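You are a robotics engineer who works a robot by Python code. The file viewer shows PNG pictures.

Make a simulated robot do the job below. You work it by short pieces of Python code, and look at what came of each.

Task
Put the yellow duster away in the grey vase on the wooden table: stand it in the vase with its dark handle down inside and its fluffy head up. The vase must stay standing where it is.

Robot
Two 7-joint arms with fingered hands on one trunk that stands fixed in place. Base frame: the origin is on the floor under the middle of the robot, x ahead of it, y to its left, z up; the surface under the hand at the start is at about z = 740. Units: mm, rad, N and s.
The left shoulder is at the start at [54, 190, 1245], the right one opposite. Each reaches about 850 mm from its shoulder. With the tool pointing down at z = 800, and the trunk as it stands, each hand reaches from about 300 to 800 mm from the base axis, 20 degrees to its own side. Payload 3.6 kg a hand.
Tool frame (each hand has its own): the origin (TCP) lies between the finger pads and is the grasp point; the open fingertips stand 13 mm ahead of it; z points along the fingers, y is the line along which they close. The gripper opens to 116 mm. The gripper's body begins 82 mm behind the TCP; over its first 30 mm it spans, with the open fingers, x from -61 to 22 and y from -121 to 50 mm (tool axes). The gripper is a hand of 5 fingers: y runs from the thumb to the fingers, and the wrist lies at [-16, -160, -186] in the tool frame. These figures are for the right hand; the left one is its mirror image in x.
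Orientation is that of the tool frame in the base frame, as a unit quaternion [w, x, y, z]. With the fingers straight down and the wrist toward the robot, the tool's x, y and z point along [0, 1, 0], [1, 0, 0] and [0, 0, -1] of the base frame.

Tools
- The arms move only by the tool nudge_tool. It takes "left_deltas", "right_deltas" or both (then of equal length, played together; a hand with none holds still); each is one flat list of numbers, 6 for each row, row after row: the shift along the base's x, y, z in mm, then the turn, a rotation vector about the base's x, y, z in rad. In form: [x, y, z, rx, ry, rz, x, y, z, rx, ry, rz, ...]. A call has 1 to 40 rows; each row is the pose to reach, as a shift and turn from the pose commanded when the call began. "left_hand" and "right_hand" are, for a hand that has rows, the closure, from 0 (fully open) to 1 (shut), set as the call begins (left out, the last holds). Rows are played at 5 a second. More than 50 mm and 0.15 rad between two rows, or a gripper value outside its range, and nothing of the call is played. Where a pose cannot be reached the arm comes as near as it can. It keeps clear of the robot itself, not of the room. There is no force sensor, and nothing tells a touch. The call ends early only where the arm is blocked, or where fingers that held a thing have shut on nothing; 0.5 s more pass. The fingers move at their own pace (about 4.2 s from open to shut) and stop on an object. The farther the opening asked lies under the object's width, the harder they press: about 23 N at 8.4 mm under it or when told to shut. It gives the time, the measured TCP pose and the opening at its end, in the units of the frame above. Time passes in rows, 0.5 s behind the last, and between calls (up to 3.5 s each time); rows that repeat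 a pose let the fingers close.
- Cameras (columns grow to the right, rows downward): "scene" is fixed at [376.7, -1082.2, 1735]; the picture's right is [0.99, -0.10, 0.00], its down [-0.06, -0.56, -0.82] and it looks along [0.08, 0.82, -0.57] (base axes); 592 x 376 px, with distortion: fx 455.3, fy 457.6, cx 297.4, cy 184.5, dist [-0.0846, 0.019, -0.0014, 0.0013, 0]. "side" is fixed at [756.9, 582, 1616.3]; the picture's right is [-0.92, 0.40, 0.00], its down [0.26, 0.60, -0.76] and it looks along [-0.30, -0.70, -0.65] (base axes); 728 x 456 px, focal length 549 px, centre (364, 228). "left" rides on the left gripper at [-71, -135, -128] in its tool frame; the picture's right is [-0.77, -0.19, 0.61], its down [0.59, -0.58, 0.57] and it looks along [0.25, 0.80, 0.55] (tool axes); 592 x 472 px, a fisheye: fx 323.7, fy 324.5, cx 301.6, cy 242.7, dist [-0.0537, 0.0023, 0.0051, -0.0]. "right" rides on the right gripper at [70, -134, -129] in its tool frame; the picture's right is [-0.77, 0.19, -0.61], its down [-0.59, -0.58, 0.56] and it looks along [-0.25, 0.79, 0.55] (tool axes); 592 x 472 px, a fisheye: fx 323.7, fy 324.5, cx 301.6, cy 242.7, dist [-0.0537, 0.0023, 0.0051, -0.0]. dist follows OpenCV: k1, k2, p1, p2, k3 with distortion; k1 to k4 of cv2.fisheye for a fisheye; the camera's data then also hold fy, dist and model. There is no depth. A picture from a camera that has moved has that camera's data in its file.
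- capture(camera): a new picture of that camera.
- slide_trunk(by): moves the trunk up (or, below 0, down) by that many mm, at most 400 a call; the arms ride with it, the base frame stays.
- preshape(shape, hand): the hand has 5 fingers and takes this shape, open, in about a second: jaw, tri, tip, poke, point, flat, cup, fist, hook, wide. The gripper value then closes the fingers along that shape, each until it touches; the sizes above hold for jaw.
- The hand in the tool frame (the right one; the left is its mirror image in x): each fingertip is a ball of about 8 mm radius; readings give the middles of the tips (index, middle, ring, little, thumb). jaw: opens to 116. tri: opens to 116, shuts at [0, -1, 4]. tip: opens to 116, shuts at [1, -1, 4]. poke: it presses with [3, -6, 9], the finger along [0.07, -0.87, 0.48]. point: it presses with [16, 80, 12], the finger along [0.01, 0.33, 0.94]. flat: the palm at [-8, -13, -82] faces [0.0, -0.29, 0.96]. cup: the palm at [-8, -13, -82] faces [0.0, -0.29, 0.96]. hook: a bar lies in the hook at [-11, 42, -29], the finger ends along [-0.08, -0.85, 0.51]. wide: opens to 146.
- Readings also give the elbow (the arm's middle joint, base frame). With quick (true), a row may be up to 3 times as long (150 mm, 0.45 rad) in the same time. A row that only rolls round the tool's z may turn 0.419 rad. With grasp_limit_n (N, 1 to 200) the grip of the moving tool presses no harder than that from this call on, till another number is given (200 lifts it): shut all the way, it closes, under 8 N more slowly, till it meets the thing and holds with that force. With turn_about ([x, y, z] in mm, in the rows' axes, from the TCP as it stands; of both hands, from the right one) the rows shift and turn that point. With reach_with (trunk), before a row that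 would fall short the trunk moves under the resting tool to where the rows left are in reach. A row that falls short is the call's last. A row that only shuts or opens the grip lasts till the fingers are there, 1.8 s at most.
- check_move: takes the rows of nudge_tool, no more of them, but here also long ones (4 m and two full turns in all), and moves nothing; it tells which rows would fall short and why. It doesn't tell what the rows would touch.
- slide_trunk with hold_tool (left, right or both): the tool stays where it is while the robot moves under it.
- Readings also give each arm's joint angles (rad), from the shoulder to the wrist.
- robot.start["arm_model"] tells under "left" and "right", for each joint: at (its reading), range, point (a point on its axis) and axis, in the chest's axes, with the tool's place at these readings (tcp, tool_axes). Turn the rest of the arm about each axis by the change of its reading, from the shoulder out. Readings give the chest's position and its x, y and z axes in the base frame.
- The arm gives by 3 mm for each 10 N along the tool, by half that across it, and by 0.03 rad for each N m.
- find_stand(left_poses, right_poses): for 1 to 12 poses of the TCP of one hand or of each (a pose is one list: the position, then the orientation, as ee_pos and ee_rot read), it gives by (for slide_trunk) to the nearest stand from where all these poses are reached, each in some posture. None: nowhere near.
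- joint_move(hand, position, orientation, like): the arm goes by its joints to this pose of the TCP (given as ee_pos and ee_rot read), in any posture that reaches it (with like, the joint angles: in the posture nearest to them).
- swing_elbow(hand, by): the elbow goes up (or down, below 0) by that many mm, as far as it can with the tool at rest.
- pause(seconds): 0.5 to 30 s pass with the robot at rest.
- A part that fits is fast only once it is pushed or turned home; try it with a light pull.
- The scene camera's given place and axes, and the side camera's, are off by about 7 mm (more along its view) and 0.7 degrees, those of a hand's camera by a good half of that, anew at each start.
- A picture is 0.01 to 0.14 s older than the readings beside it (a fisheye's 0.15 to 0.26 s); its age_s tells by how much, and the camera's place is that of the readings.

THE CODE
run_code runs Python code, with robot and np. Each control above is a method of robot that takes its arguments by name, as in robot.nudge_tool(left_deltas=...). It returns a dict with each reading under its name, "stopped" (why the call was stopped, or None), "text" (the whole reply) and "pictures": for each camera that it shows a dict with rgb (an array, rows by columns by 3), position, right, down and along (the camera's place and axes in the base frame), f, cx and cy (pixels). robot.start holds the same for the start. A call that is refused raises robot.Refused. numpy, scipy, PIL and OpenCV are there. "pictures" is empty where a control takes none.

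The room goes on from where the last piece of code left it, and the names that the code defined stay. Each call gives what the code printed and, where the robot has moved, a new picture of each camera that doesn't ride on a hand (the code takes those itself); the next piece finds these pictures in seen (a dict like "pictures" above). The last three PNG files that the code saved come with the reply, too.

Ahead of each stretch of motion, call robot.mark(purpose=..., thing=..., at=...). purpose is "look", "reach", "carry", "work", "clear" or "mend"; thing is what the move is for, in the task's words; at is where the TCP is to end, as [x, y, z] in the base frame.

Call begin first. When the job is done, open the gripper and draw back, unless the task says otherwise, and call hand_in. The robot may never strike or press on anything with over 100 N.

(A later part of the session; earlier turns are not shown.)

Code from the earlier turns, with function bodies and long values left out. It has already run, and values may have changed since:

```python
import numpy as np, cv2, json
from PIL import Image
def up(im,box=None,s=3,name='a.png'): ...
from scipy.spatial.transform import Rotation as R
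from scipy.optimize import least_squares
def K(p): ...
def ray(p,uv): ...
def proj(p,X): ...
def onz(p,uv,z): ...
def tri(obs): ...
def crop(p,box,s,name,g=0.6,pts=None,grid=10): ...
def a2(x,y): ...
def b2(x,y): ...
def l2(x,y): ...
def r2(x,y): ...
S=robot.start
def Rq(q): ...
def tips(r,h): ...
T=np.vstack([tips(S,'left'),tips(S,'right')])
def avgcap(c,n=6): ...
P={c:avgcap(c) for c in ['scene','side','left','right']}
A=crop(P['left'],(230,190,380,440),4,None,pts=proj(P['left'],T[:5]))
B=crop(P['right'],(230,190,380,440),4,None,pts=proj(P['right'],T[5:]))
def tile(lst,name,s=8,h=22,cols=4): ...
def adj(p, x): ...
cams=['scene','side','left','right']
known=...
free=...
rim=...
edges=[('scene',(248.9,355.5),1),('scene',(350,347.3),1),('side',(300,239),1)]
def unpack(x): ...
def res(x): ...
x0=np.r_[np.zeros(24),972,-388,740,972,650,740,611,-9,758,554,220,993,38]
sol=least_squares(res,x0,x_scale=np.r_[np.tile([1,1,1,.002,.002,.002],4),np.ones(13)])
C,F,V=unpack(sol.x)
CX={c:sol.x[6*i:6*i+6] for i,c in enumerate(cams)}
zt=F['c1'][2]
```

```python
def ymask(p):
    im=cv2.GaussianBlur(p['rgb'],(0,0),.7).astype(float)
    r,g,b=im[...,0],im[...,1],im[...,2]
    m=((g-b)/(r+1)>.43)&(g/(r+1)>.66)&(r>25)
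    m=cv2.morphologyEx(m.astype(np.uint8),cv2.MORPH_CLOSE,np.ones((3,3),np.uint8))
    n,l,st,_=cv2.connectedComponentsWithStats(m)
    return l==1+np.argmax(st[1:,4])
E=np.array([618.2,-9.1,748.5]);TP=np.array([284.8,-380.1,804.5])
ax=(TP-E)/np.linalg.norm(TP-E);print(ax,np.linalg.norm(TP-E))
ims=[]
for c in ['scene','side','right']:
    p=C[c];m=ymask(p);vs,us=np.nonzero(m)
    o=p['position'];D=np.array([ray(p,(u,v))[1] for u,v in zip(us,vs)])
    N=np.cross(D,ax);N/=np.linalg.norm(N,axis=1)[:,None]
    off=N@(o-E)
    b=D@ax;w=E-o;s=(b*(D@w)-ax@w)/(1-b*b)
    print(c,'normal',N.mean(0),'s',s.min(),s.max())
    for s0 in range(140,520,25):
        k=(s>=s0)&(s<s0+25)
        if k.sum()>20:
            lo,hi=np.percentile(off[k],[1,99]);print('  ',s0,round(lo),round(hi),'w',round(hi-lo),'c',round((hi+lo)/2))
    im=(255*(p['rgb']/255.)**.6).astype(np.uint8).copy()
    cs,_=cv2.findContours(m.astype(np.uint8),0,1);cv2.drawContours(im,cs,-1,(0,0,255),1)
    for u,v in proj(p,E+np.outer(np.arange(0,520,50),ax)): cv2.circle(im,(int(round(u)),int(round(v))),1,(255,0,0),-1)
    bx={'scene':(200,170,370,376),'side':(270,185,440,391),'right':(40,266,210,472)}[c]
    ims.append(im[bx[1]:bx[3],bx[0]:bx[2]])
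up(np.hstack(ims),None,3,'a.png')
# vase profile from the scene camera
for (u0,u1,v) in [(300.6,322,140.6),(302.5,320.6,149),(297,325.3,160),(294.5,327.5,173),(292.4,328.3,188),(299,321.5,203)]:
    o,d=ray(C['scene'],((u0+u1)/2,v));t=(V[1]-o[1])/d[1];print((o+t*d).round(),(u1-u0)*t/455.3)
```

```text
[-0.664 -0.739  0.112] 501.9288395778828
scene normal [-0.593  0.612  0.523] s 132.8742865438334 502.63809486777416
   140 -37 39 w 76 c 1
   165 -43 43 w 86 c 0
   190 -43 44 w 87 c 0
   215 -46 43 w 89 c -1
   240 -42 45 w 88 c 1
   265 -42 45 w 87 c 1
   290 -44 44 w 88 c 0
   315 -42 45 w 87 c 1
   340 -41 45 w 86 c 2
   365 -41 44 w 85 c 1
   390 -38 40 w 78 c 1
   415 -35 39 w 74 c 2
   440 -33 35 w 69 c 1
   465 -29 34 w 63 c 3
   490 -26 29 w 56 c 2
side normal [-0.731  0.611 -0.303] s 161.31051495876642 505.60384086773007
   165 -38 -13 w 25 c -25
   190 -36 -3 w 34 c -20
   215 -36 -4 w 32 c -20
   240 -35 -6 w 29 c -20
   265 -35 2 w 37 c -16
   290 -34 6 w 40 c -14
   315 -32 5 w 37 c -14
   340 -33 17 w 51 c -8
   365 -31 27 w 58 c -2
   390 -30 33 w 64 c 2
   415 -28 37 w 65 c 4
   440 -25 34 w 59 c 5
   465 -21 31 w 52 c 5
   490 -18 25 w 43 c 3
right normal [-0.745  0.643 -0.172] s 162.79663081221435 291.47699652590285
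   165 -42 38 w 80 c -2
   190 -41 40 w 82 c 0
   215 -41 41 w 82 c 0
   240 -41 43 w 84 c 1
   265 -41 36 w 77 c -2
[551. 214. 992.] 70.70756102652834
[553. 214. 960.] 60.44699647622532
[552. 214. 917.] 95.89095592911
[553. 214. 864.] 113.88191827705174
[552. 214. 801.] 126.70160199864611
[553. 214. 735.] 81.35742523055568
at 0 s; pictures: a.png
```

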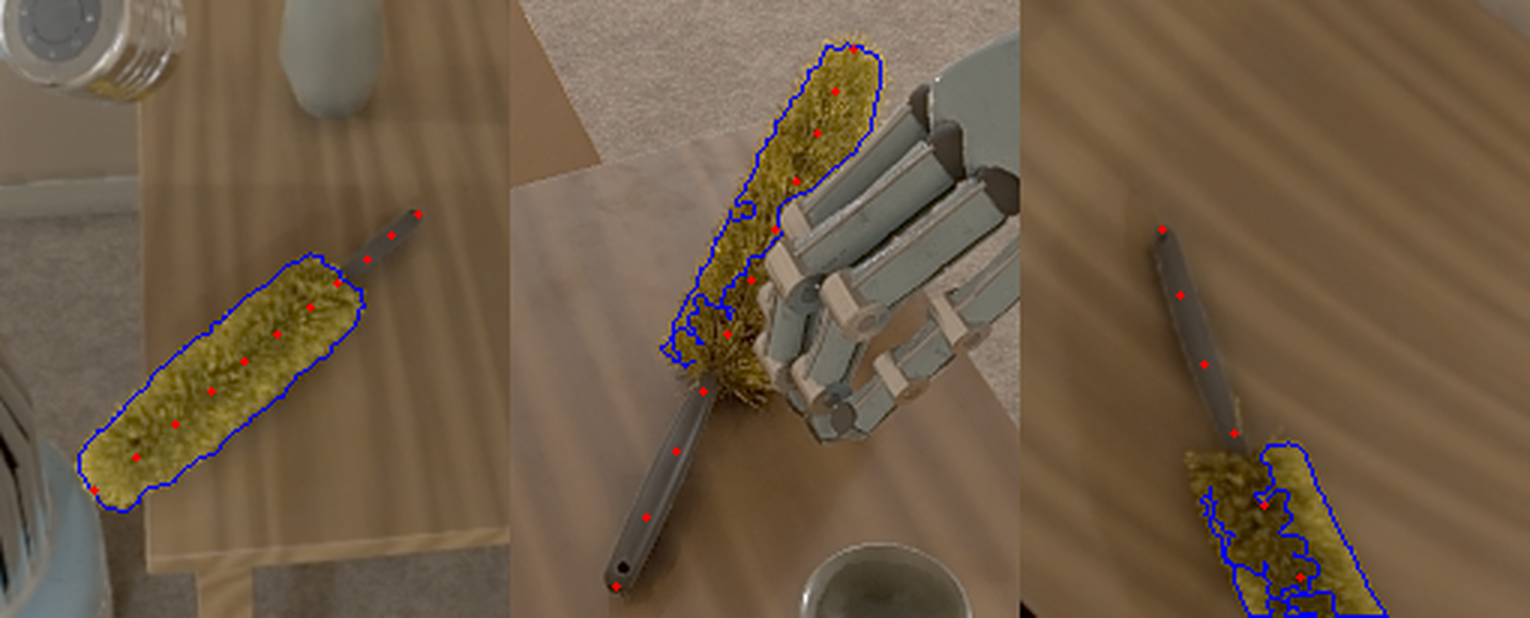

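```python
from scipy.interpolate import CubicSpline, PchipInterpolator
from scipy.spatial.transform import Slerp, RotationSpline
def q_of(Rm): q=Rm.as_quat(); return [float(q[3]),*map(float,q[:3])]
def path(ps,Rs,step=40,astep=.12,ease=True):
    ps=np.array(ps,float);Rs=R.concatenate(Rs)
    d=[max(np.linalg.norm(ps[i+1]-ps[i])/step,(Rs[i+1]*Rs[i].inv()).magnitude()/astep) for i in range(len(ps)-1)]
    t=np.r_[0,np.cumsum(d)];f=PchipInterpolator(t,ps)
    rv=PchipInterpolator(t,(Rs*Rs[0].inv()).as_rotvec())
    tt=np.linspace(0,t[-1],600);pp=f(tt);rr=R.from_rotvec(rv(tt))
    L=np.r_[0,np.cumsum(np.maximum(np.linalg.norm(np.diff(pp,axis=0),axis=1)/step,(rr[1:]*rr[:-1].inv()).magnitude()/astep))]
    n=max(1,int(np.ceil(L[-1])))
    while True:
        w=np.array([min(1,(i+1)/3,(n-i)/3.5) for i in range(n)]) if ease else np.ones(n)
        if w.sum()>=L[-1]: break
        n+=1
    u=np.interp(np.cumsum(w)/w.sum()*L[-1],L,tt)
    return f(u),R.from_rotvec(rv(u))*Rs[0]
def rows(pp,rr,p0,R0): return [float(v) for v in np.c_[pp-p0,(rr*R0.inv()).as_rotvec()].ravel()]
def frame(x,y):
    x=np.array(x,float);x/=np.linalg.norm(x);y=np.array(y,float);y-=x*(x@y);y/=np.linalg.norm(y)
    return R.from_matrix(np.c_[x,y,np.cross(x,y)])
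p0=np.array(S['left_ee_pos']);R0=Rq(S['left_ee_rot'])
sg=268
Rg=frame(-ax,[-ax[1],ax[0],0]);G=E+sg*ax+2*Rg.apply([0,0,1]);print(G,Rg.as_matrix())
pre=G-95*Rg.apply([0,0,1])
def Rup(deg): a=np.radians(deg);return frame([0,0,-1],[np.cos(a),np.sin(a),0])
for yaw in [-20,0,15,30,45]:
    ps=np.array([pre,G,G+[0,0,120],[470,30,1200],[V[0],V[1],1290],[V[0],V[1],1060]])
    Rs=R.concatenate([Rg,Rg,Rg,Rup(yaw-20),Rup(yaw),Rup(yaw)])
    print(yaw,robot.check_move(left_deltas=rows(ps,Rs,p0,R0))['text'])
# neck of the vase, from the inner outline
a=np.linspace(0,2*np.pi,40)
def circ(r,z,c=V): return np.c_[c[0]+r*np.cos(a),c[1]+r*np.sin(a),z+0*a]
X=np.vstack([circ(V[3],V[2]),circ(27,958)])
Image.fromarray(np.hstack([crop(C['left'],(375,320,465,410),7,None,pts=proj(C['left'],X)),crop(C['side'],(350,350,440,440),7,None,pts=proj(C['side'],X))])).save('a.png')
```

```text
[ 440.035 -207.358  776.413] [[ 0.664  0.744 -0.075]
 [ 0.739 -0.668 -0.083]
 [-0.112  0.    -0.994]]
-20 every row is in reach
left fingertips at the last pose, as now bent (base frame): [[613.0, 186.0, 1070.0], [613.0, 186.0, 1051.0], [615.0, 191.0, 1033.0], [622.0, 210.0, 1017.0], [489.0, 232.0, 1061.0]]
0 every row is in reach
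left fingertips at the last pose, as now bent (base frame): [[619.0, 208.0, 1070.0], [619.0, 208.0, 1051.0], [619.0, 213.0, 1033.0], [619.0, 233.0, 1017.0], [486.0, 209.0, 1061.0]]
15 every row is in reach
left fingertips at the last pose, as now bent (base frame): [[618.0, 226.0, 1070.0], [618.0, 226.0, 1051.0], [617.0, 230.0, 1033.0], [611.0, 250.0, 1017.0], [489.0, 192.0, 1061.0]]
30 every row is in reach
left fingertips at the last pose, as now bent (base frame): [[613.0, 242.0, 1070.0], [613.0, 242.0, 1051.0], [610.0, 246.0, 1033.0], [600.0, 264.0, 1017.0], [497.0, 176.0, 1061.0]]
45 left hand would fall short: row 4, 5, 6 (row 4: joint 4 at its end (1 is at the shoulder); short by 69.0 mm and 0.332 rad; another posture of the arm reaches the last pose; with reach_with the robot looks for a place from which the rows are in reach)
left fingertips at the last pose, as now bent (base frame): [[603.0, 256.0, 1070.0], [603.0, 256.0, 1051.0], [600.0, 260.0, 1033.0], [585.0, 274.0, 1017.0], [508.0, 163.0, 1061.0]]
at 0 s; pictures: scene, side, a.png
```

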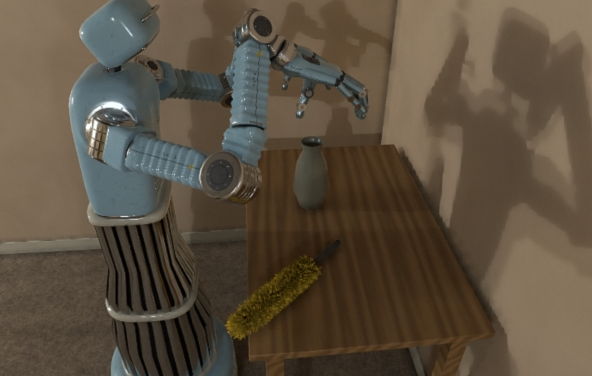

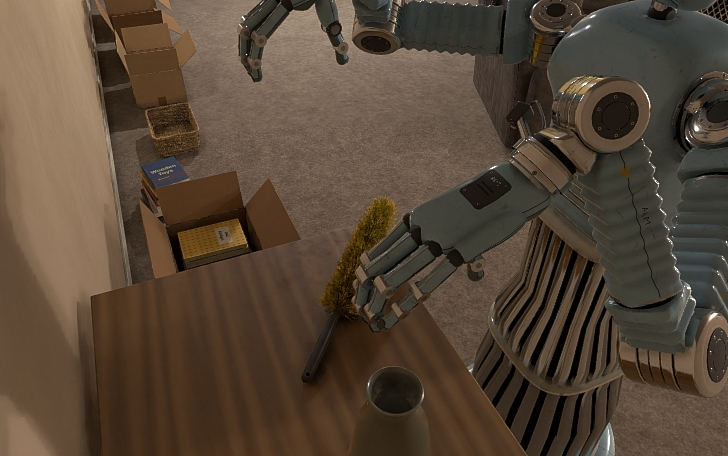

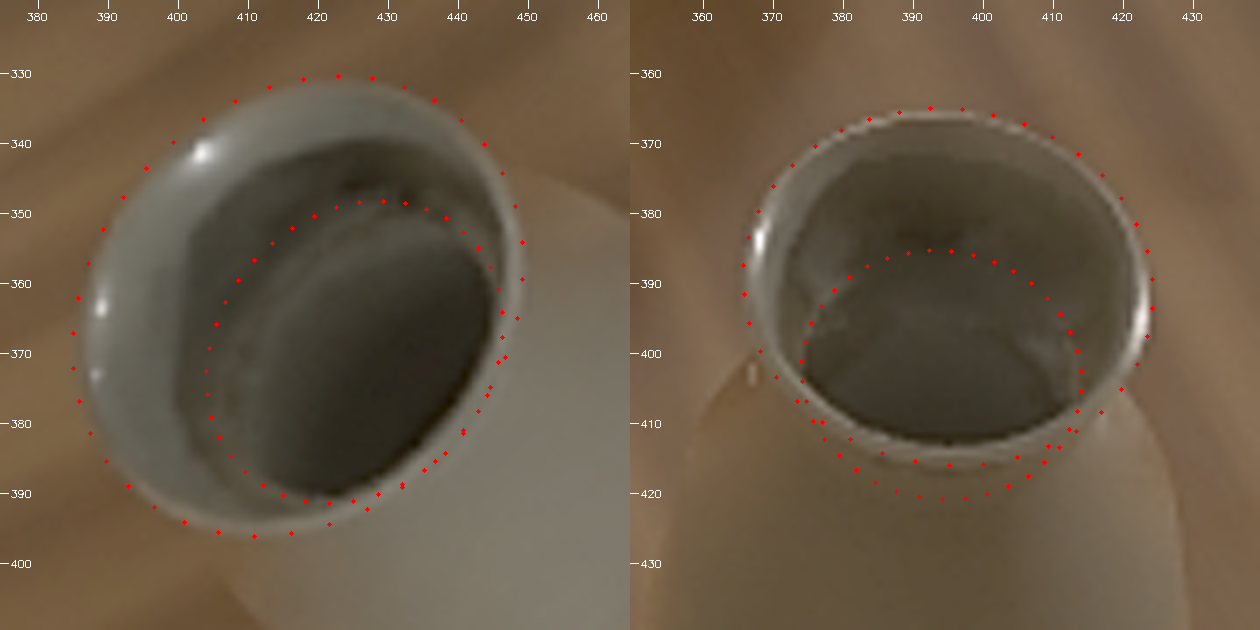

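```python
cur=[p0.copy(),R0]
def go(ps,Rs,step=40,astep=.12,hand=None,extra=0,**kw):
    pp,rr=path([cur[0]]+list(ps),[cur[1]]+list(Rs),step,astep)
    d=rows(pp,rr,*cur);d+=d[-6:]*extra
    t=robot.check_move(left_deltas=d)['text']
    if 'every row is in reach' not in t: print('NOT MOVED',t);return None
    if hand is not None: kw['left_hand']=hand
    r=robot.nudge_tool(left_deltas=d,**kw)
    cur[0]=pp[-1].copy();cur[1]=rr[-1]
    print(len(pp),'rows; aim',cur[0].round(1),np.round(q_of(cur[1]),3),'stopped',r['stopped']);print(r['text']);return r
def cap(c,n=3): return adj(avgcap(c,n),CX[c])
robot.mark(purpose='reach',thing='yellow duster',at=[float(v) for v in G])
Rm=Slerp([0,1],R.concatenate([R0,Rg]))(.7)
r=go([[474,-80,1040],pre],[Rm,Rg],step=42,hand=0)
L=cap('left');sc=cap('scene');sd=cap('side')
AX=E+np.outer(np.r_[np.arange(0,520,50),sg],ax)
crop(L,(0,0,592,472),2,'a.png',pts=proj(L,AX),grid=50)
```

```text
16 rows; aim [ 447.1 -199.5  870.8] [ 0.023  0.912  0.407 -0.051] stopped None
clock: 3.9
left_ee_pos: [447.4, -199.9, 872.4]
left_ee_rot: [0.022, 0.912, 0.407, -0.051]
left_grip_width: 115.9
left_shape: jaw
left_fingertips: [[-8.7, 65.8, 5.3], [10.1, 65.6, 3.8], [28.0, 65.8, -0.9], [43.9, 65.9, -20.0], [-0.5, -67.1, 3.3]]
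left_joint angles: [0.792, 0.236, -1.058, 1.712, 0.319, -1.042, 0.747]
left_elbow: [271.1, 210.3, 1021.8]
right_ee_pos: [538.0, -166.4, 1281.8]
right_ee_rot: [0.0, 0.706, 0.708, -0.001]
right_grip_width: 115.6
right_shape: jaw
right_fingertips: [[8.7, 66.2, 4.3], [-10.3, 66.8, 4.8], [-27.8, 65.8, -0.2], [-44.0, 66.6, -19.9], [0.9, -66.7, 3.4]]
right_joint angles: [1.311, 0.901, -0.267, 1.953, 0.951, -1.997, 0.813]
right_elbow: [318.1, -361.7, 1248.4]
left joints allow a turn about the tool's z of: [0.524, -0.873]
trunk travel left (down, up): [-432.0, 330.0]
chest position: [19.3, 0.1, 1240.2]
chest axes: [[0.9982, 0.0, -0.0601], [0.0, 1.0, 0.0001], [0.0601, -0.0001, 0.9982]]
at 4 s; pictures: scene, side, a.png
```

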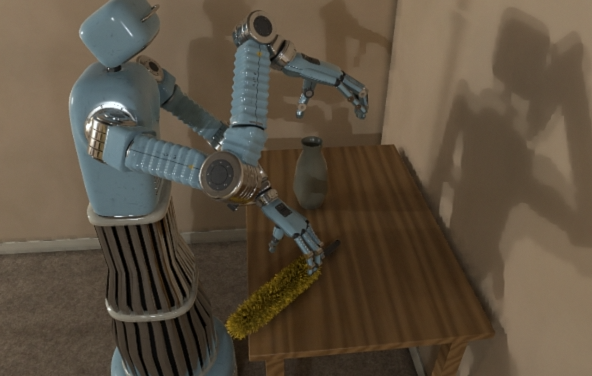

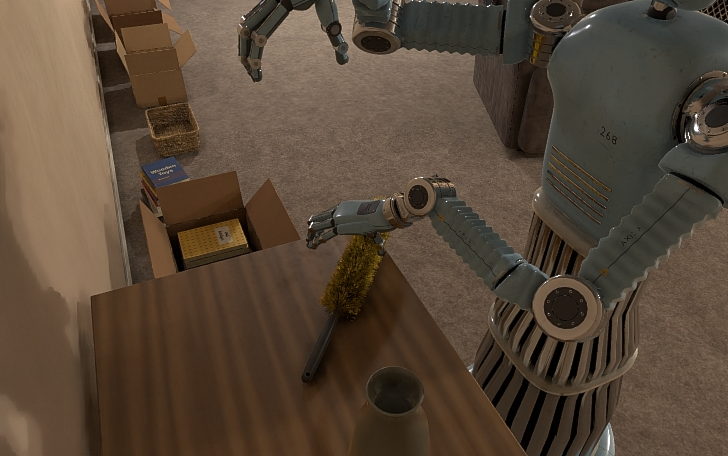

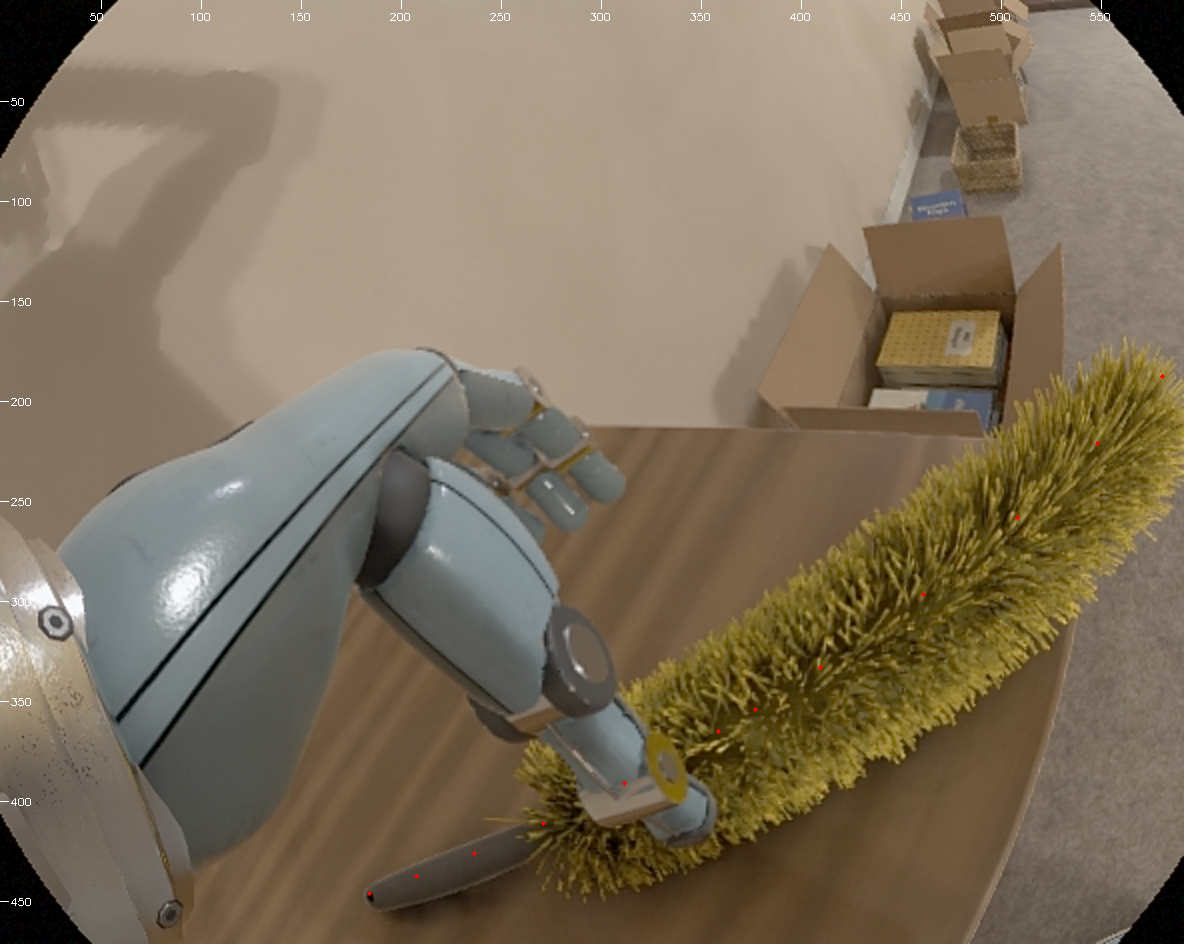

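```python
robot.mark(purpose='reach',thing='yellow duster',at=[float(v) for v in G])
r=go([G],[Rg],step=32,hand=0.1)
if r and r['stopped'] is None:
    r=robot.nudge_tool(left_deltas=[0,0,0,0,0,0],left_hand=1.0);print(r['text'])
L=cap('left')
crop(L,(0,0,592,472),2,'a.png',pts=proj(L,AX),grid=50)
print(robot.capture(camera='side')['text'][:400])
```

```text
6 rows; aim [ 440.  -207.4  776.4] [ 0.023  0.912  0.407 -0.051] stopped None
clock: 5.4
left_ee_pos: [439.5, -208.2, 777.9]
left_ee_rot: [0.023, 0.912, 0.407, -0.051]
left_grip_width: 103.4
left_shape: jaw
left_fingertips: [[-8.5, 60.0, 4.2], [10.0, 60.3, 5.4], [28.2, 60.8, 0.1], [44.1, 62.7, -16.7], [-0.2, -60.8, 2.6]]
left_joint angles: [0.684, 0.166, -1.14, 1.463, 0.182, -0.799, 0.759]
left_elbow: [239.4, 194.8, 991.6]
right_ee_pos: [537.9, -166.6, 1281.9]
right_ee_rot: [0.0, 0.706, 0.708, -0.001]
right_grip_width: 115.6
right_shape: jaw
right_fingertips: [[8.7, 66.2, 4.3], [-10.3, 66.8, 4.8], [-27.8, 65.8, -0.2], [-44.0, 66.6, -19.9], [0.9, -66.7, 3.4]]
right_joint angles: [1.311, 0.901, -0.267, 1.951, 0.951, -1.997, 0.813]
right_elbow: [318.1, -361.7, 1248.4]
left joints allow a turn about the tool's z of: [0.349, -0.524]
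trunk travel left (down, up): [-432.0, 330.0]
chest position: [19.3, -0.1, 1240.1]
chest axes: [[0.9982, 0.0, -0.0601], [0.0, 1.0, 0.0003], [0.0601, -0.0003, 0.9982]]
clock: 7.4
left_ee_pos: [441.6, -205.6, 777.4]
left_ee_rot: [0.022, 0.911, 0.409, -0.05]
left_grip_width: 74.3
left_shape: jaw
left_fingertips: [[-8.1, 41.2, 4.6], [10.0, 41.6, 4.6], [26.3, 43.7, 0.9], [44.0, 40.5, -16.2], [-0.4, -44.2, 6.1]]
left_joint angles: [0.684, 0.168, -1.14, 1.464, 0.182, -0.799, 0.759]
left_elbow: [239.4, 194.8, 991.6]
right_ee_pos: [537.9, -166.5, 1281.9]
right_ee_rot: [0.0, 0.706, 0.708, -0.001]
right_grip_width: 115.6
right_shape: jaw
right_fingertips: [[8.7, 66.2, 4.3], [-10.3, 66.8, 4.8], [-27.8, 65.8, -0.2], [-44.0, 66.6, -19.9], [0.9, -66.7, 3.4]]
right_joint angles: [1.311, 0.901, -0.267, 1.951, 0.951, -1.997, 0.813]
right_elbow: [318.1, -361.7, 1248.4]
left joints allow a turn about the tool's z of: [0.349, -0.524]
trunk travel left (down, up): [-432.0, 330.0]
chest position: [19.2, -0.1, 1240.1]
chest axes: [[0.9982, 0.0, -0.0601], [0.0, 1.0, 0.0002], [0.0601, -0.0002, 0.9982]]
taken
at 7 s; pictures: scene, side, a.png
```

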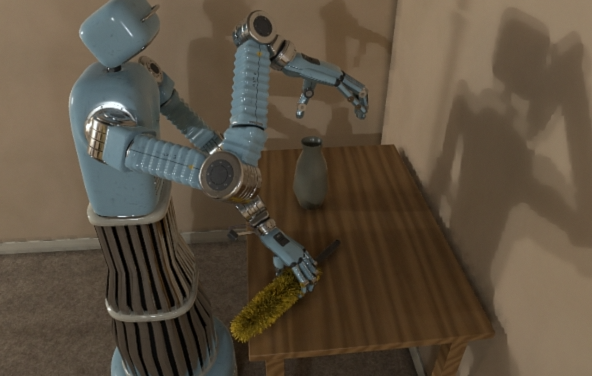

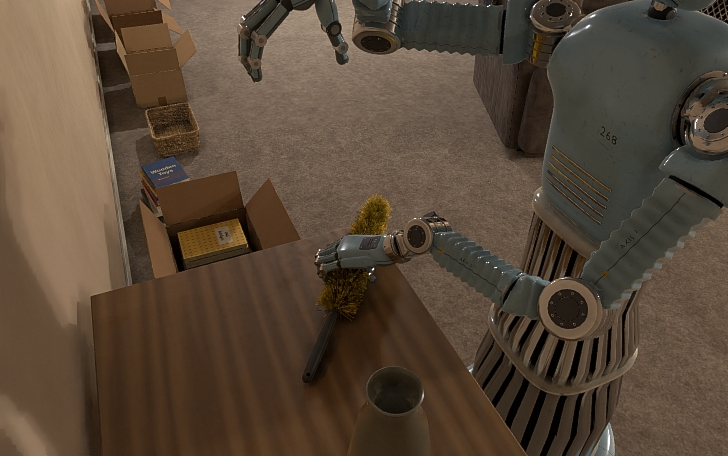

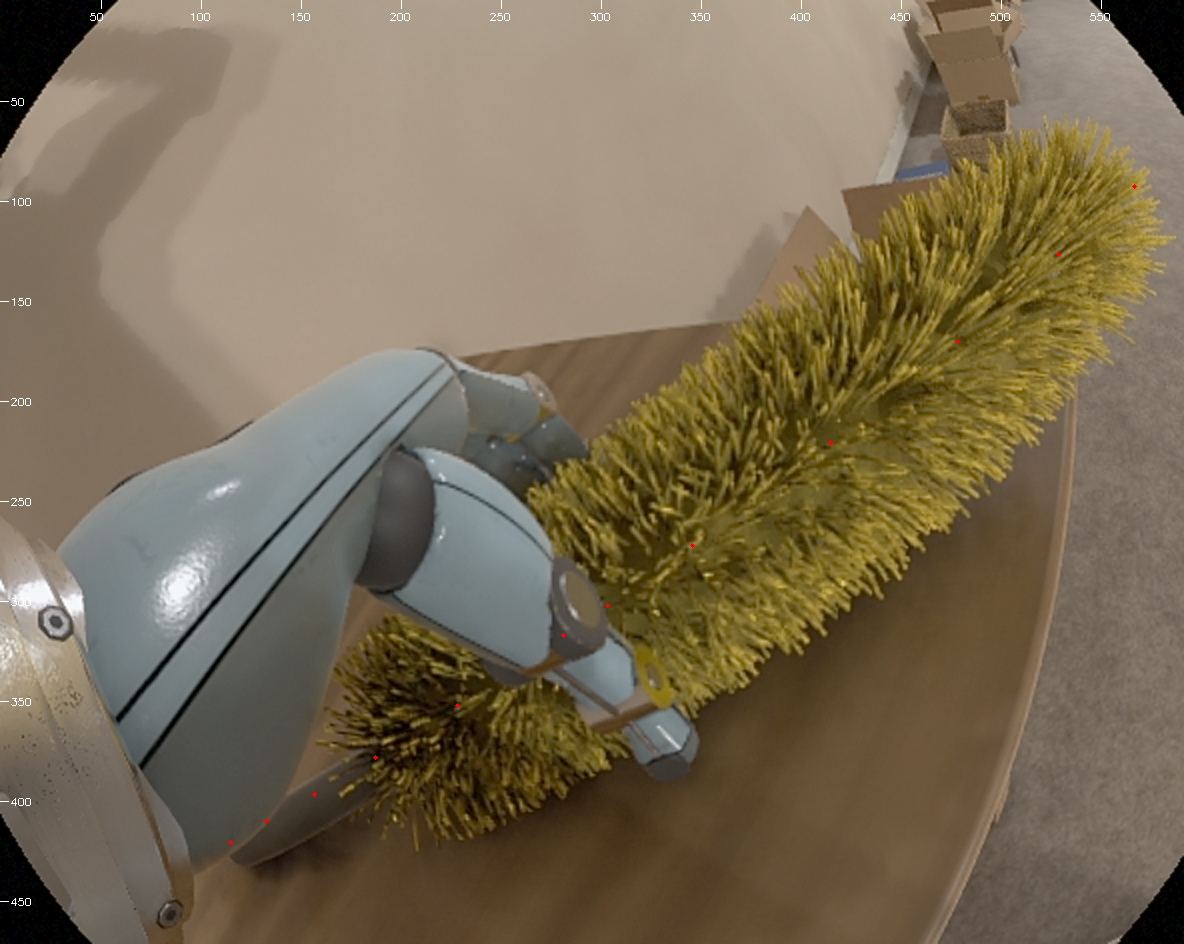

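```python
def Rpy(pitch,yaw):
    # tool y horizontal at this yaw; the handle (tool x) dips by pitch
    a=np.radians(yaw);p=np.radians(pitch)
    return frame([-np.sin(a)*np.cos(p),np.cos(a)*np.cos(p),-np.sin(p)],[np.cos(a),np.sin(a),0])
def seg(X,a,b):
    a=np.array(a,float);b=np.array(b,float);t=np.clip((X-a)@(b-a)/((b-a)@(b-a)),0,1);return np.linalg.norm(X-a-np.outer(t,b-a),axis=1)
obst={'rfore':([318,-362,1248],[378,-182,1468],65),'rupper':([54,-190,1245],[318,-362,1248],60),'rhand':([378,-182,1468],[590,-185,1345],50),
      'rthumb':([471,-166,1278],[500,-166,1360],15),'rfing':([605,-160,1277],[605,-210,1300],18),'rcam':([403,-95,1411],[403,-150,1411],30),
      'vase':([V[0],V[1],740],[V[0],V[1],880],65),'neck':([V[0],V[1],880],[V[0],V[1],960],45)}
def clear(pp,rr):
    s=np.linspace(0,502,40);rad=np.where(s<155,13,np.where(s<420,43,32));out={}
    for p,Q in zip(pp,rr):
        X=p+np.outer(sg-s,Q.apply([1,0,0]))
        for n,(a_,b_,r_) in obst.items(): out[n]=min(out.get(n,1e9),round((seg(X,a_,b_)-r_-rad).min()))
    return out
W1=G+[4,10,75]
ways=[W1,[474,-70,990],[520,85,1240],[V[0],V[1],1295]]
Rw=[Rpy(10,-41),Rpy(45,-32),Rpy(85,-8),Rpy(90,5)]
pp,rr=path(ways,Rw,40,.11);print(len(pp),clear(pp,rr));print(np.c_[pp,pp+rr.apply([sg,0,0])].round())
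robot.mark(purpose='carry',thing='yellow duster',at=[float(V[0]),float(V[1]),1090.])
r=go([W1],[Rw[0]],step=30)
L=cap('left');sc=cap('scene');sd=cap('side')
def model(r,s=np.arange(0,520,50)): return np.array(r['left_ee_pos'])+np.outer(sg-s,Rq(r['left_ee_rot']).apply([1,0,0]))
AX=model(r)
crop(L,(0,0,592,472),2,'a.png',pts=proj(L,AX),grid=50)
Image.fromarray(np.hstack([crop(sc,(210,170,370,370),4,None,pts=proj(sc,AX)),crop(sd,(270,160,430,360),4,None,pts=proj(sd,AX))])).save('b.png')
```

```text
20 {'rfore': 85, 'rupper': 95, 'rhand': 45, 'rthumb': 14, 'rfing': 114, 'rcam': 28, 'vase': 37, 'neck': 7}
[[ 446. -190.  858.  616.    9.  802.]
 [ 449. -177.  870.  614.   21.  797.]
 [ 453. -156.  891.  608.   39.  791.]
 [ 458. -135.  913.  601.   55.  788.]
 [ 463. -113.  937.  592.   68.  788.]
 [ 468.  -92.  963.  583.   81.  792.]
 [ 474.  -70.  990.  574.   91.  801.]
 [ 480.  -50. 1020.  566.   97.  813.]
 [ 485.  -32. 1052.  557.   99.  830.]
 [ 490.  -16. 1085.  548.   98.  849.]
 [ 495.    0. 1118.  540.   96.  872.]
 [ 500.   18. 1152.  533.   94.  897.]
 [ 506.   37. 1185.  527.   93.  924.]
 [ 513.   59. 1215.  524.   97.  950.]
 [ 520.   87. 1241.  523.  109.  974.]
 [ 529.  119. 1261.  528.  131.  993.]
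 [ 538.  153. 1276.  535.  158. 1008.]
 [ 545.  183. 1287.  544.  185. 1019.]
 [ 550.  204. 1292.  550.  204. 1024.]
 [ 553.  214. 1295.  553.  214. 1027.]]
5 rows; aim [ 444.  -197.4  851.4] [ 0.036  0.906  0.413 -0.079] stopped None
clock: 8.9
left_ee_pos: [444.7, -197.4, 851.2]
left_ee_rot: [0.037, 0.906, 0.414, -0.081]
left_grip_width: 73.8
left_shape: jaw
left_fingertips: [[-8.1, 41.2, 4.6], [10.0, 41.6, 4.6], [28.3, 43.7, -1.0], [44.0, 40.5, -16.2], [-0.6, -45.6, 5.7]]
left_joint angles: [0.752, 0.257, -1.068, 1.682, 0.326, -0.955, 0.777]
left_elbow: [261.1, 219.7, 1012.2]
right_ee_pos: [537.9, -166.5, 1281.8]
right_ee_rot: [0.0, 0.706, 0.708, -0.001]
right_grip_width: 115.6
right_shape: jaw
right_fingertips: [[8.7, 66.2, 4.3], [-10.3, 66.8, 4.8], [-27.8, 65.8, -0.2], [-44.0, 66.6, -19.9], [0.9, -66.7, 3.4]]
right_joint angles: [1.311, 0.901, -0.267, 1.953, 0.951, -1.997, 0.813]
right_elbow: [318.1, -361.7, 1248.4]
left joints allow a turn about the tool's z of: [0.349, -0.873]
trunk travel left (down, up): [-432.0, 330.0]
chest position: [18.4, -0.2, 1240.5]
chest axes: [[0.9982, 0.0, -0.06], [0.0, 1.0, 0.0002], [0.06, -0.0002, 0.9982]]
at 9 s; pictures: scene, side, a.png, b.png
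```

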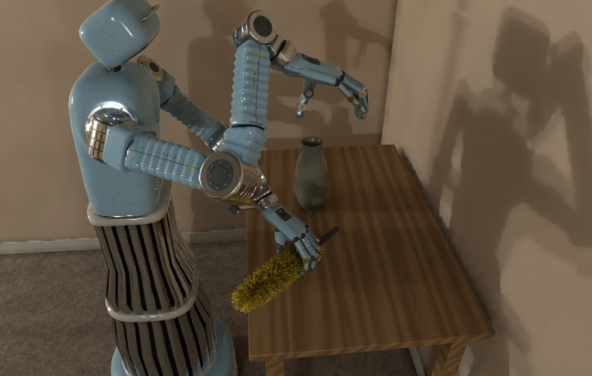

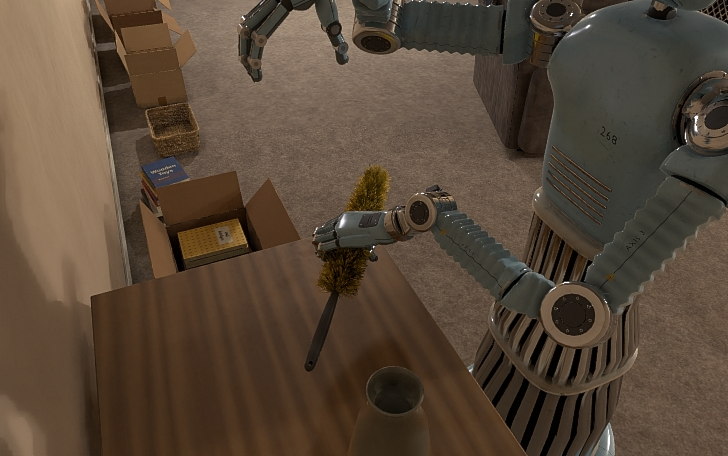

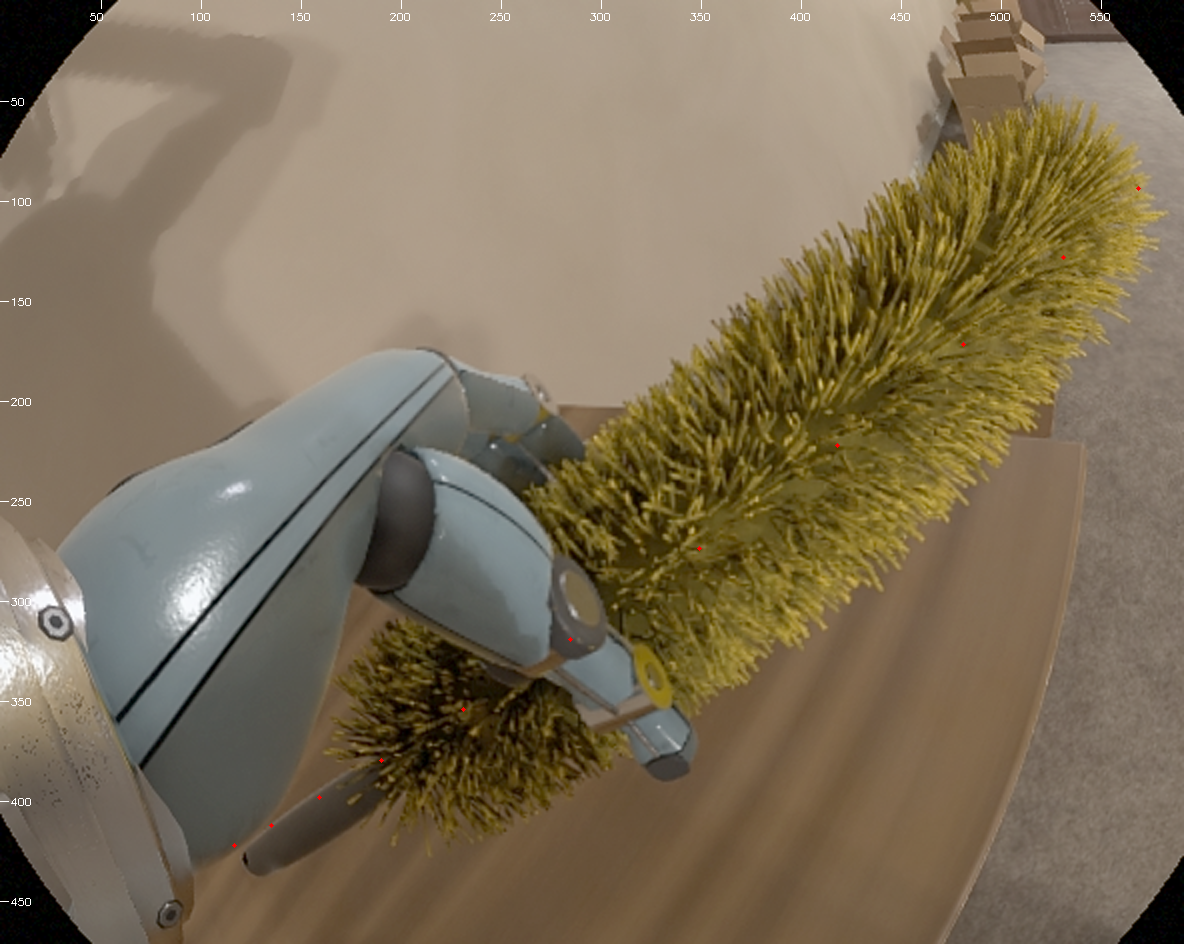

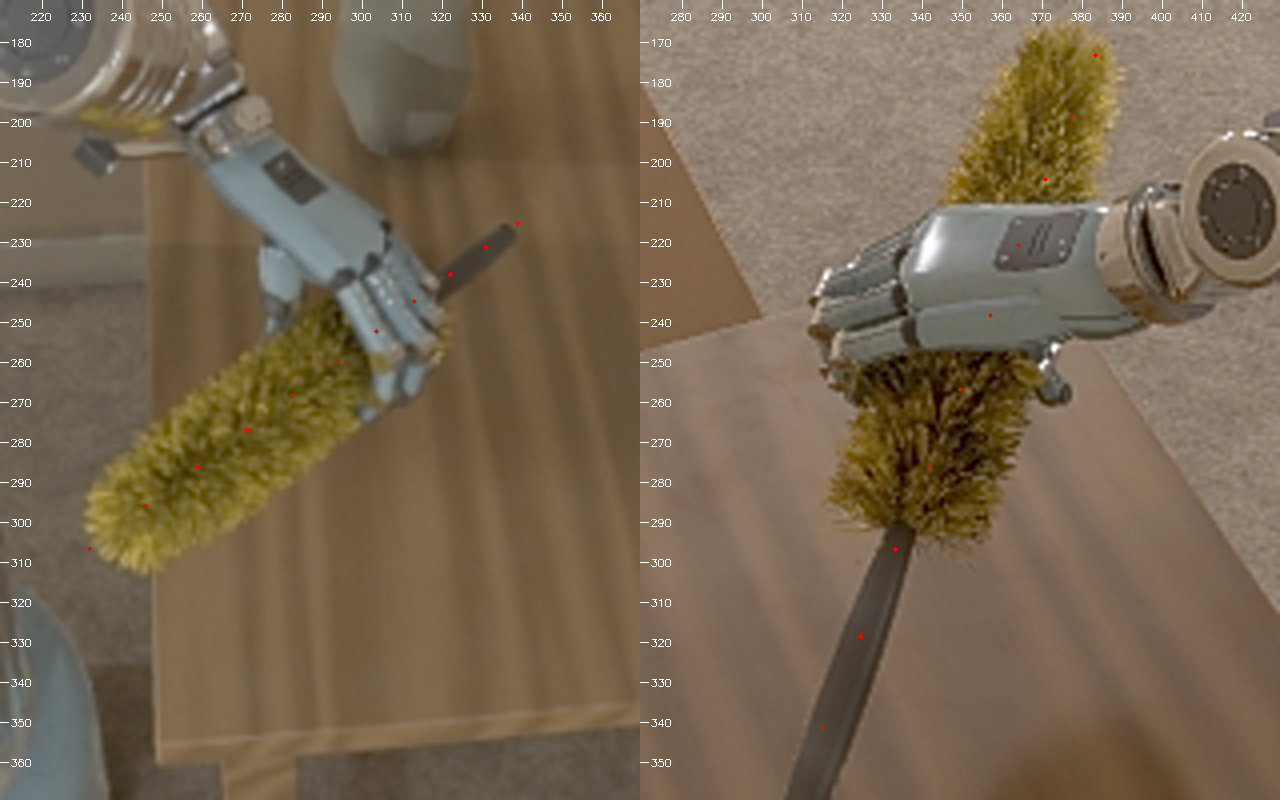

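```python
tile([(sc,(335,230)),(sd,(310,362)),(L,(130,428)),(sd,(376,175))],'a.png')
RC=cap('right');crop(RC,(0,272,260,472),4,'b.png')
e=tri([(sc,(337.5,227)),(sd,(308.5,369)),(L,(126.5,432.5))]);t=tri([(sc,(236.5,306.5)),(sd,(378,168.5))])
Rn=Rq(r['left_ee_rot']);pn=np.array(r['left_ee_pos'])
eT=Rn.inv().apply(e[0]-pn);tT=Rn.inv().apply(t[0]-pn);print(e,t,eT,tT,np.linalg.norm(eT-tT))
s_=np.linspace(0,1,30);DP=eT+np.outer(s_,tT-eT);DR=np.where(s_<.31,13,np.where(s_<.84,43,32))
HP=np.array([[16,-160,-186],[16,-90,-140],[16,-30,-100],[20,40,-60],[20,50,-10],[0,-45,-20],[-71,-135,-128]]);HR=np.array([55,48,48,45,40,20,30])
BP=np.vstack([DP,HP]);BR=np.r_[DR,HR]
def clear(pp,rr):
    X=(np.einsum('nij,kj->nki',rr.as_matrix(),BP)+pp[:,None]).reshape(-1,3);rad=np.tile(BR,len(pp))
    o={n:(seg(X,a_,b_)-r_-rad).min() for n,(a_,b_,r_) in obst.items()};o['table']=(X[:,2]-rad).min()-741+40;return o
rng=np.random.default_rng(0)
endp=np.array([V[0],V[1],1305]);endR=Rpy(87,5)
def mk(x): return path([cur[0],x[0:3],x[5:8],endp],[cur[1],Rpy(*x[3:5]),Rpy(*x[8:10]),endR],40,.11)
def cost(x):
    pp,rr=mk(x);k=np.linalg.norm((pp+rr.apply(eT))[:,:2]-V[:2],axis=1)
    hz=(pp+rr.apply(eT))[:,2]
    c=clear(pp,rr);c2=clear(pp[hz<1032],rr[hz<1032]);c['neck']=c2['neck']
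    ln=np.linalg.norm(np.diff(np.vstack([cur[0],pp]),axis=0),axis=1).sum();an=(rr[1:]*rr[:-1].inv()).magnitude().sum()
    return sum(max(0,55-v)**2 for v in c.values())*.3+ln+150*an
x=np.array([455,-80,1040,25,-38,490,80,1230,55,-20.]);cb=cost(x)
for i in range(1500):
    y=x+rng.normal(size=10)*np.array([10,10,10,3,3]*2)*(rng.random(10)<.4)
    cy=cost(y)
    if cy<cb:x,cb=y,cy
pp,rr=mk(x);print(x,cb,len(pp),{k:round(v) for k,v in clear(pp,rr).items()});print(np.c_[pp,pp+rr.apply(eT),pp+rr.apply(tT)].round())
print(robot.check_move(left_deltas=rows(pp,rr,*cur))['text'])
```

```text
(array([612.3,   4.8, 792.6]), [2.3, 1.9, 3.2]) (array([ 306. , -379.1,  903. ]), [0.7, 0.7]) [268.801  -5.632  11.096] [-233.725   14.063  -10.509] 503.37566488657353
[ 502.478  -12.677 1050.729   10.314  -40.619  550.1    158.097 1221.035
   14.603  -39.311] 856.1474443570494 29 {'rfore': 128, 'rupper': 128, 'rhand': 117, 'rthumb': 77, 'rfing': 163, 'rcam': 56, 'vase': 61, 'neck': 18, 'table': 89}
[[ 447. -189.  861.  615.   13.  803.  308. -370.  912.]
 [ 453. -172.  880.  621.   30.  823.  313. -353.  931.]
 [ 461. -146.  909.  629.   56.  851.  322. -327.  960.]
 [ 470. -120.  937.  637.   83.  879.  331. -301.  988.]
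 [ 478.  -93.  966.  645.  109.  908.  339. -275. 1017.]
 [ 486.  -67.  994.  653.  136.  935.  348. -249. 1045.]
 [ 494.  -40. 1022.  661.  162.  963.  356. -222. 1074.]
 [ 502.  -14. 1050.  669.  189.  991.  364. -196. 1102.]
 [ 510.   14. 1077.  676.  217. 1018.  373. -169. 1130.]
 [ 519.   41. 1104.  684.  244. 1043.  382. -141. 1159.]
 [ 527.   69. 1131.  692.  272. 1068.  391. -113. 1187.]
 [ 535.   97. 1158.  699.  300. 1092.  400.  -85. 1217.]
 [ 543.  125. 1185.  705.  328. 1115.  409.  -58. 1247.]
 [ 549.  152. 1213.  709.  355. 1137.  417.  -30. 1280.]
 [ 551.  173. 1242.  701.  375. 1147.  428.   -8. 1326.]
 [ 551.  184. 1258.  688.  383. 1140.  440.    6. 1362.]
 [ 552.  191. 1269.  675.  385. 1129.  452.   18. 1392.]
 [ 552.  197. 1277.  661.  383. 1116.  465.   31. 1419.]
 [ 552.  201. 1284.  648.  376. 1103.  478.   45. 1442.]
 [ 552.  204. 1289.  634.  367. 1091.  490.   60. 1463.]
 [ 552.  207. 1293.  620.  354. 1079.  502.   77. 1482.]
 [ 553.  209. 1297.  607.  339. 1068.  514.   95. 1498.]
 [ 553.  211. 1300.  595.  322. 1058.  525.  114. 1511.]
 [ 553.  212. 1302.  583.  302. 1050.  536.  134. 1522.]
 [ 553.  213. 1303.  572.  281. 1044.  545.  154. 1530.]
 [ 553.  214. 1304.  562.  258. 1039.  554.  176. 1536.]
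 [ 553.  214. 1305.  554.  238. 1037.  561.  195. 1538.]
 [ 553.  214. 1305.  549.  224. 1036.  565.  207. 1539.]
 [ 553.  214. 1305.  547.  217. 1036.  567.  214. 1539.]]
every row is in reach
left fingertips at the last pose, as now bent (base frame): [[595.0, 212.0, 1313.0], [595.0, 213.0, 1295.0], [597.0, 219.0, 1278.0], [591.0, 235.0, 1262.0], [509.0, 203.0, 1305.0]]
at 9 s; pictures: scene, side, a.png, b.png
```

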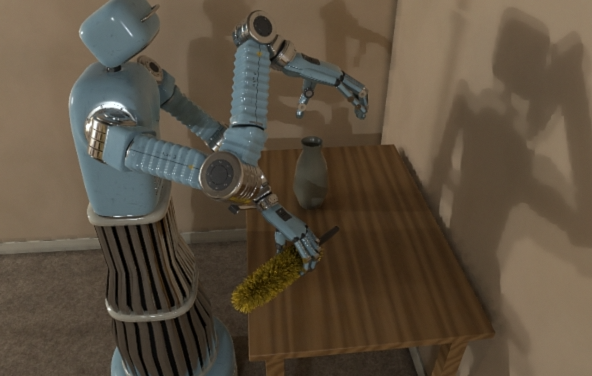

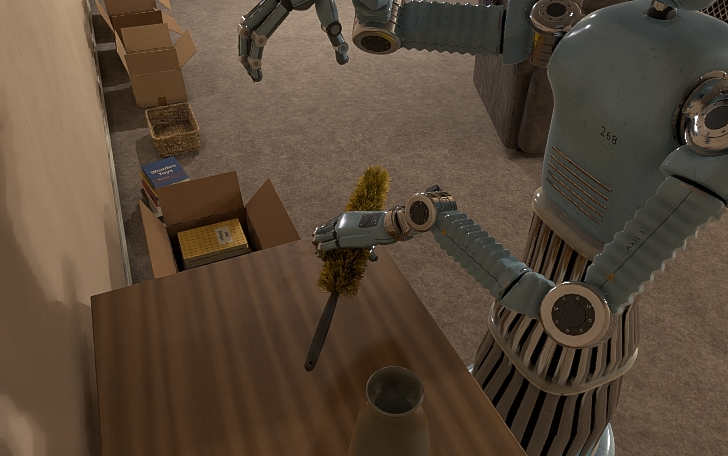

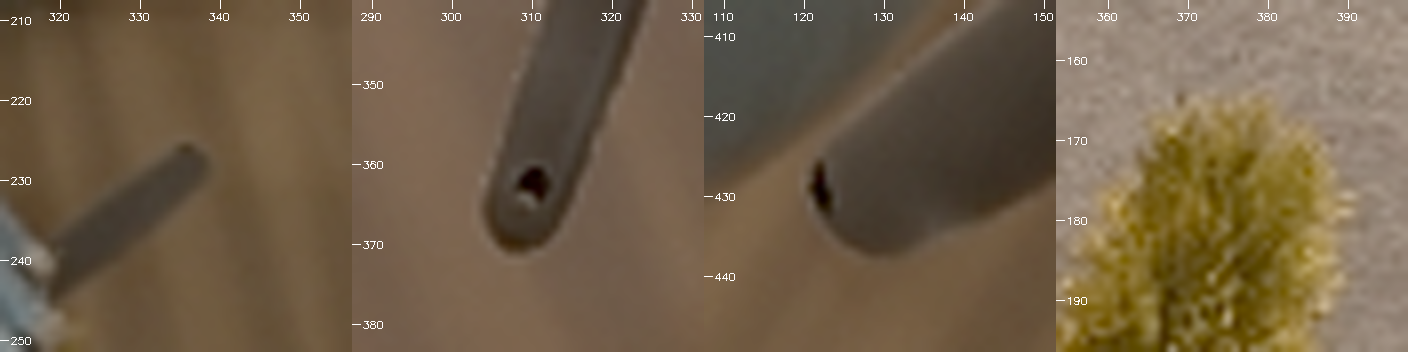

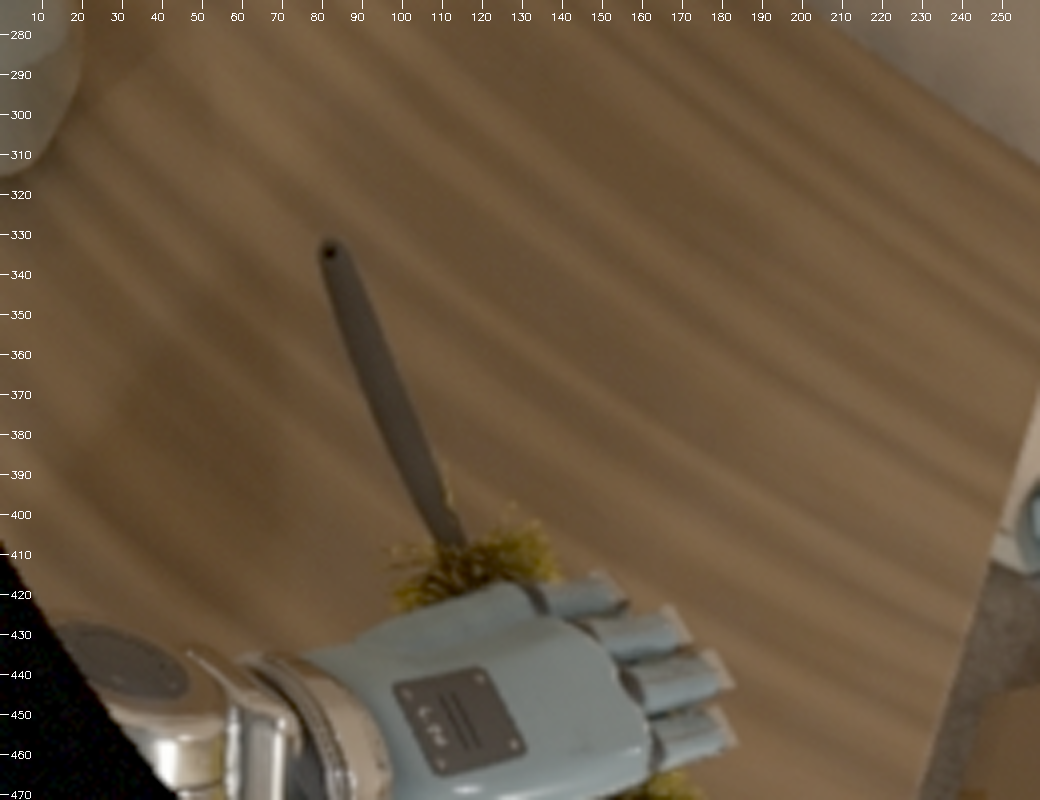

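```python
def upright(Rb,eT,tT):
    d=Rb.apply(eT-tT);d/=np.linalg.norm(d);w=np.cross(d,[0,0,-1]);return R.from_rotvec(w/np.linalg.norm(w)*np.arcsin(np.linalg.norm(w)))*Rb
endR=upright(Rpy(90,-5),eT,tT);endp=np.array([V[0],V[1],1036])-endR.apply(eT);print(endp)
def clear(pp,rr):
    X=(np.einsum('nij,kj->nki',rr.as_matrix(),BP)+pp[:,None]).reshape(-1,3);rad=np.tile(BR,len(pp))
    o={n:(seg(X,a_,b_)-r_-rad).min() for n,(a_,b_,r_) in obst.items() if n!='neck'};o['table']=(X[:,2]-rad).min()-741+10
    rr_=np.linalg.norm(X[:,:2]-V[:2],axis=1);o['neck']=(np.hypot(np.maximum(0,rr_-40),np.maximum(0,X[:,2]-989))-rad).min()+11
    return o
def mk(x,st=40,ast=.11): return path([cur[0],x[0:3],x[5:8],endp],[cur[1],Rpy(*x[3:5]),Rpy(*x[8:10]),endR],st,ast)
def cost(x):
    pp,rr=mk(x,20,.055);c=clear(pp,rr)
    dl=np.linalg.norm(np.diff(pp,axis=0),axis=1);da=(rr[1:]*rr[:-1].inv()).magnitude()
    return sum(max(0,45-v)**2 for v in c.values())*1.+np.hypot(dl,400*da).sum()
x=np.array([500,-20,1040,20,-42,535,110,1210,42,-33.]);cb=cost(x)
for i in range(1500):
    y=x+rng.normal(size=10)*np.array([8,8,8,2,2]*2)*(rng.random(10)<.4)
    cy=cost(y)
    if cy<cb:x,cb=y,cy
pp,rr=mk(x);print(x,cb,len(pp),{k:round(v) for k,v in clear(pp,rr).items()});print(np.c_[pp,pp+rr.apply(eT),pp+rr.apply(tT)].round())
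print(robot.check_move(left_deltas=rows(pp,rr,*cur))['text'])
```

```text
[ 547.768  214.216 1305.043]
[ 505.998  -17.738 1025.583   23.15   -41.87   546.693  138.401 1211.969
   42.772  -32.091] 948.4848856656781 24 {'rfore': 113, 'rupper': 124, 'rhand': 81, 'rthumb': 44, 'rfing': 140, 'rcam': 47, 'vase': 45, 'table': 56, 'neck': 44}
[[ 448. -188.  860.  616.   13.  800.  308. -369.  912.]
 [ 454. -170.  876.  623.   30.  811.  315. -350.  933.]
 [ 465. -142.  901.  632.   56.  829.  326. -320.  964.]
 [ 474. -115.  926.  641.   80.  846.  337. -291.  997.]
 [ 483.  -89.  952.  648.  104.  863.  347. -263. 1031.]
 [ 492.  -62.  979.  655.  128.  880.  358. -234. 1066.]
 [ 500.  -36. 1006.  660.  151.  897.  368. -205. 1101.]
 [ 508.  -11. 1033.  665.  173.  915.  379. -176. 1137.]
 [ 516.   14. 1061.  668.  195.  933.  391. -149. 1174.]
 [ 523.   39. 1090.  668.  218.  952.  404. -123. 1211.]
 [ 530.   63. 1119.  667.  241.  970.  419.  -97. 1249.]
 [ 537.   87. 1148.  663.  263.  989.  435.  -71. 1288.]
 [ 543.  111. 1178.  657.  283. 1006.  451.  -44. 1328.]
 [ 547.  135. 1207.  646.  300. 1020.  468.  -14. 1371.]
 [ 547.  153. 1230.  630.  307. 1026.  483.   15. 1408.]
 [ 547.  169. 1249.  616.  308. 1029.  496.   44. 1440.]
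 [ 547.  182. 1264.  603.  304. 1032.  507.   72. 1468.]
 [ 548.  192. 1277.  592.  296. 1033.  518.   99. 1490.]
 [ 548.  201. 1288.  581.  285. 1034.  528.  125. 1509.]
 [ 548.  207. 1295.  572.  270. 1035.  536.  151. 1523.]
 [ 548.  211. 1301.  563.  251. 1035.  543.  175. 1533.]
 [ 548.  213. 1304.  558.  234. 1036.  548.  195. 1537.]
 [ 548.  214. 1305.  554.  221. 1036.  551.  208. 1539.]
 [ 548.  214. 1305.  553.  214. 1036.  553.  214. 1539.]]
every row is in reach
left fingertips at the last pose, as now bent (base frame): [[589.0, 204.0, 1315.0], [590.0, 205.0, 1297.0], [593.0, 211.0, 1279.0], [591.0, 227.0, 1264.0], [503.0, 211.0, 1304.0]]
at 9 s; pictures: scene, side
```

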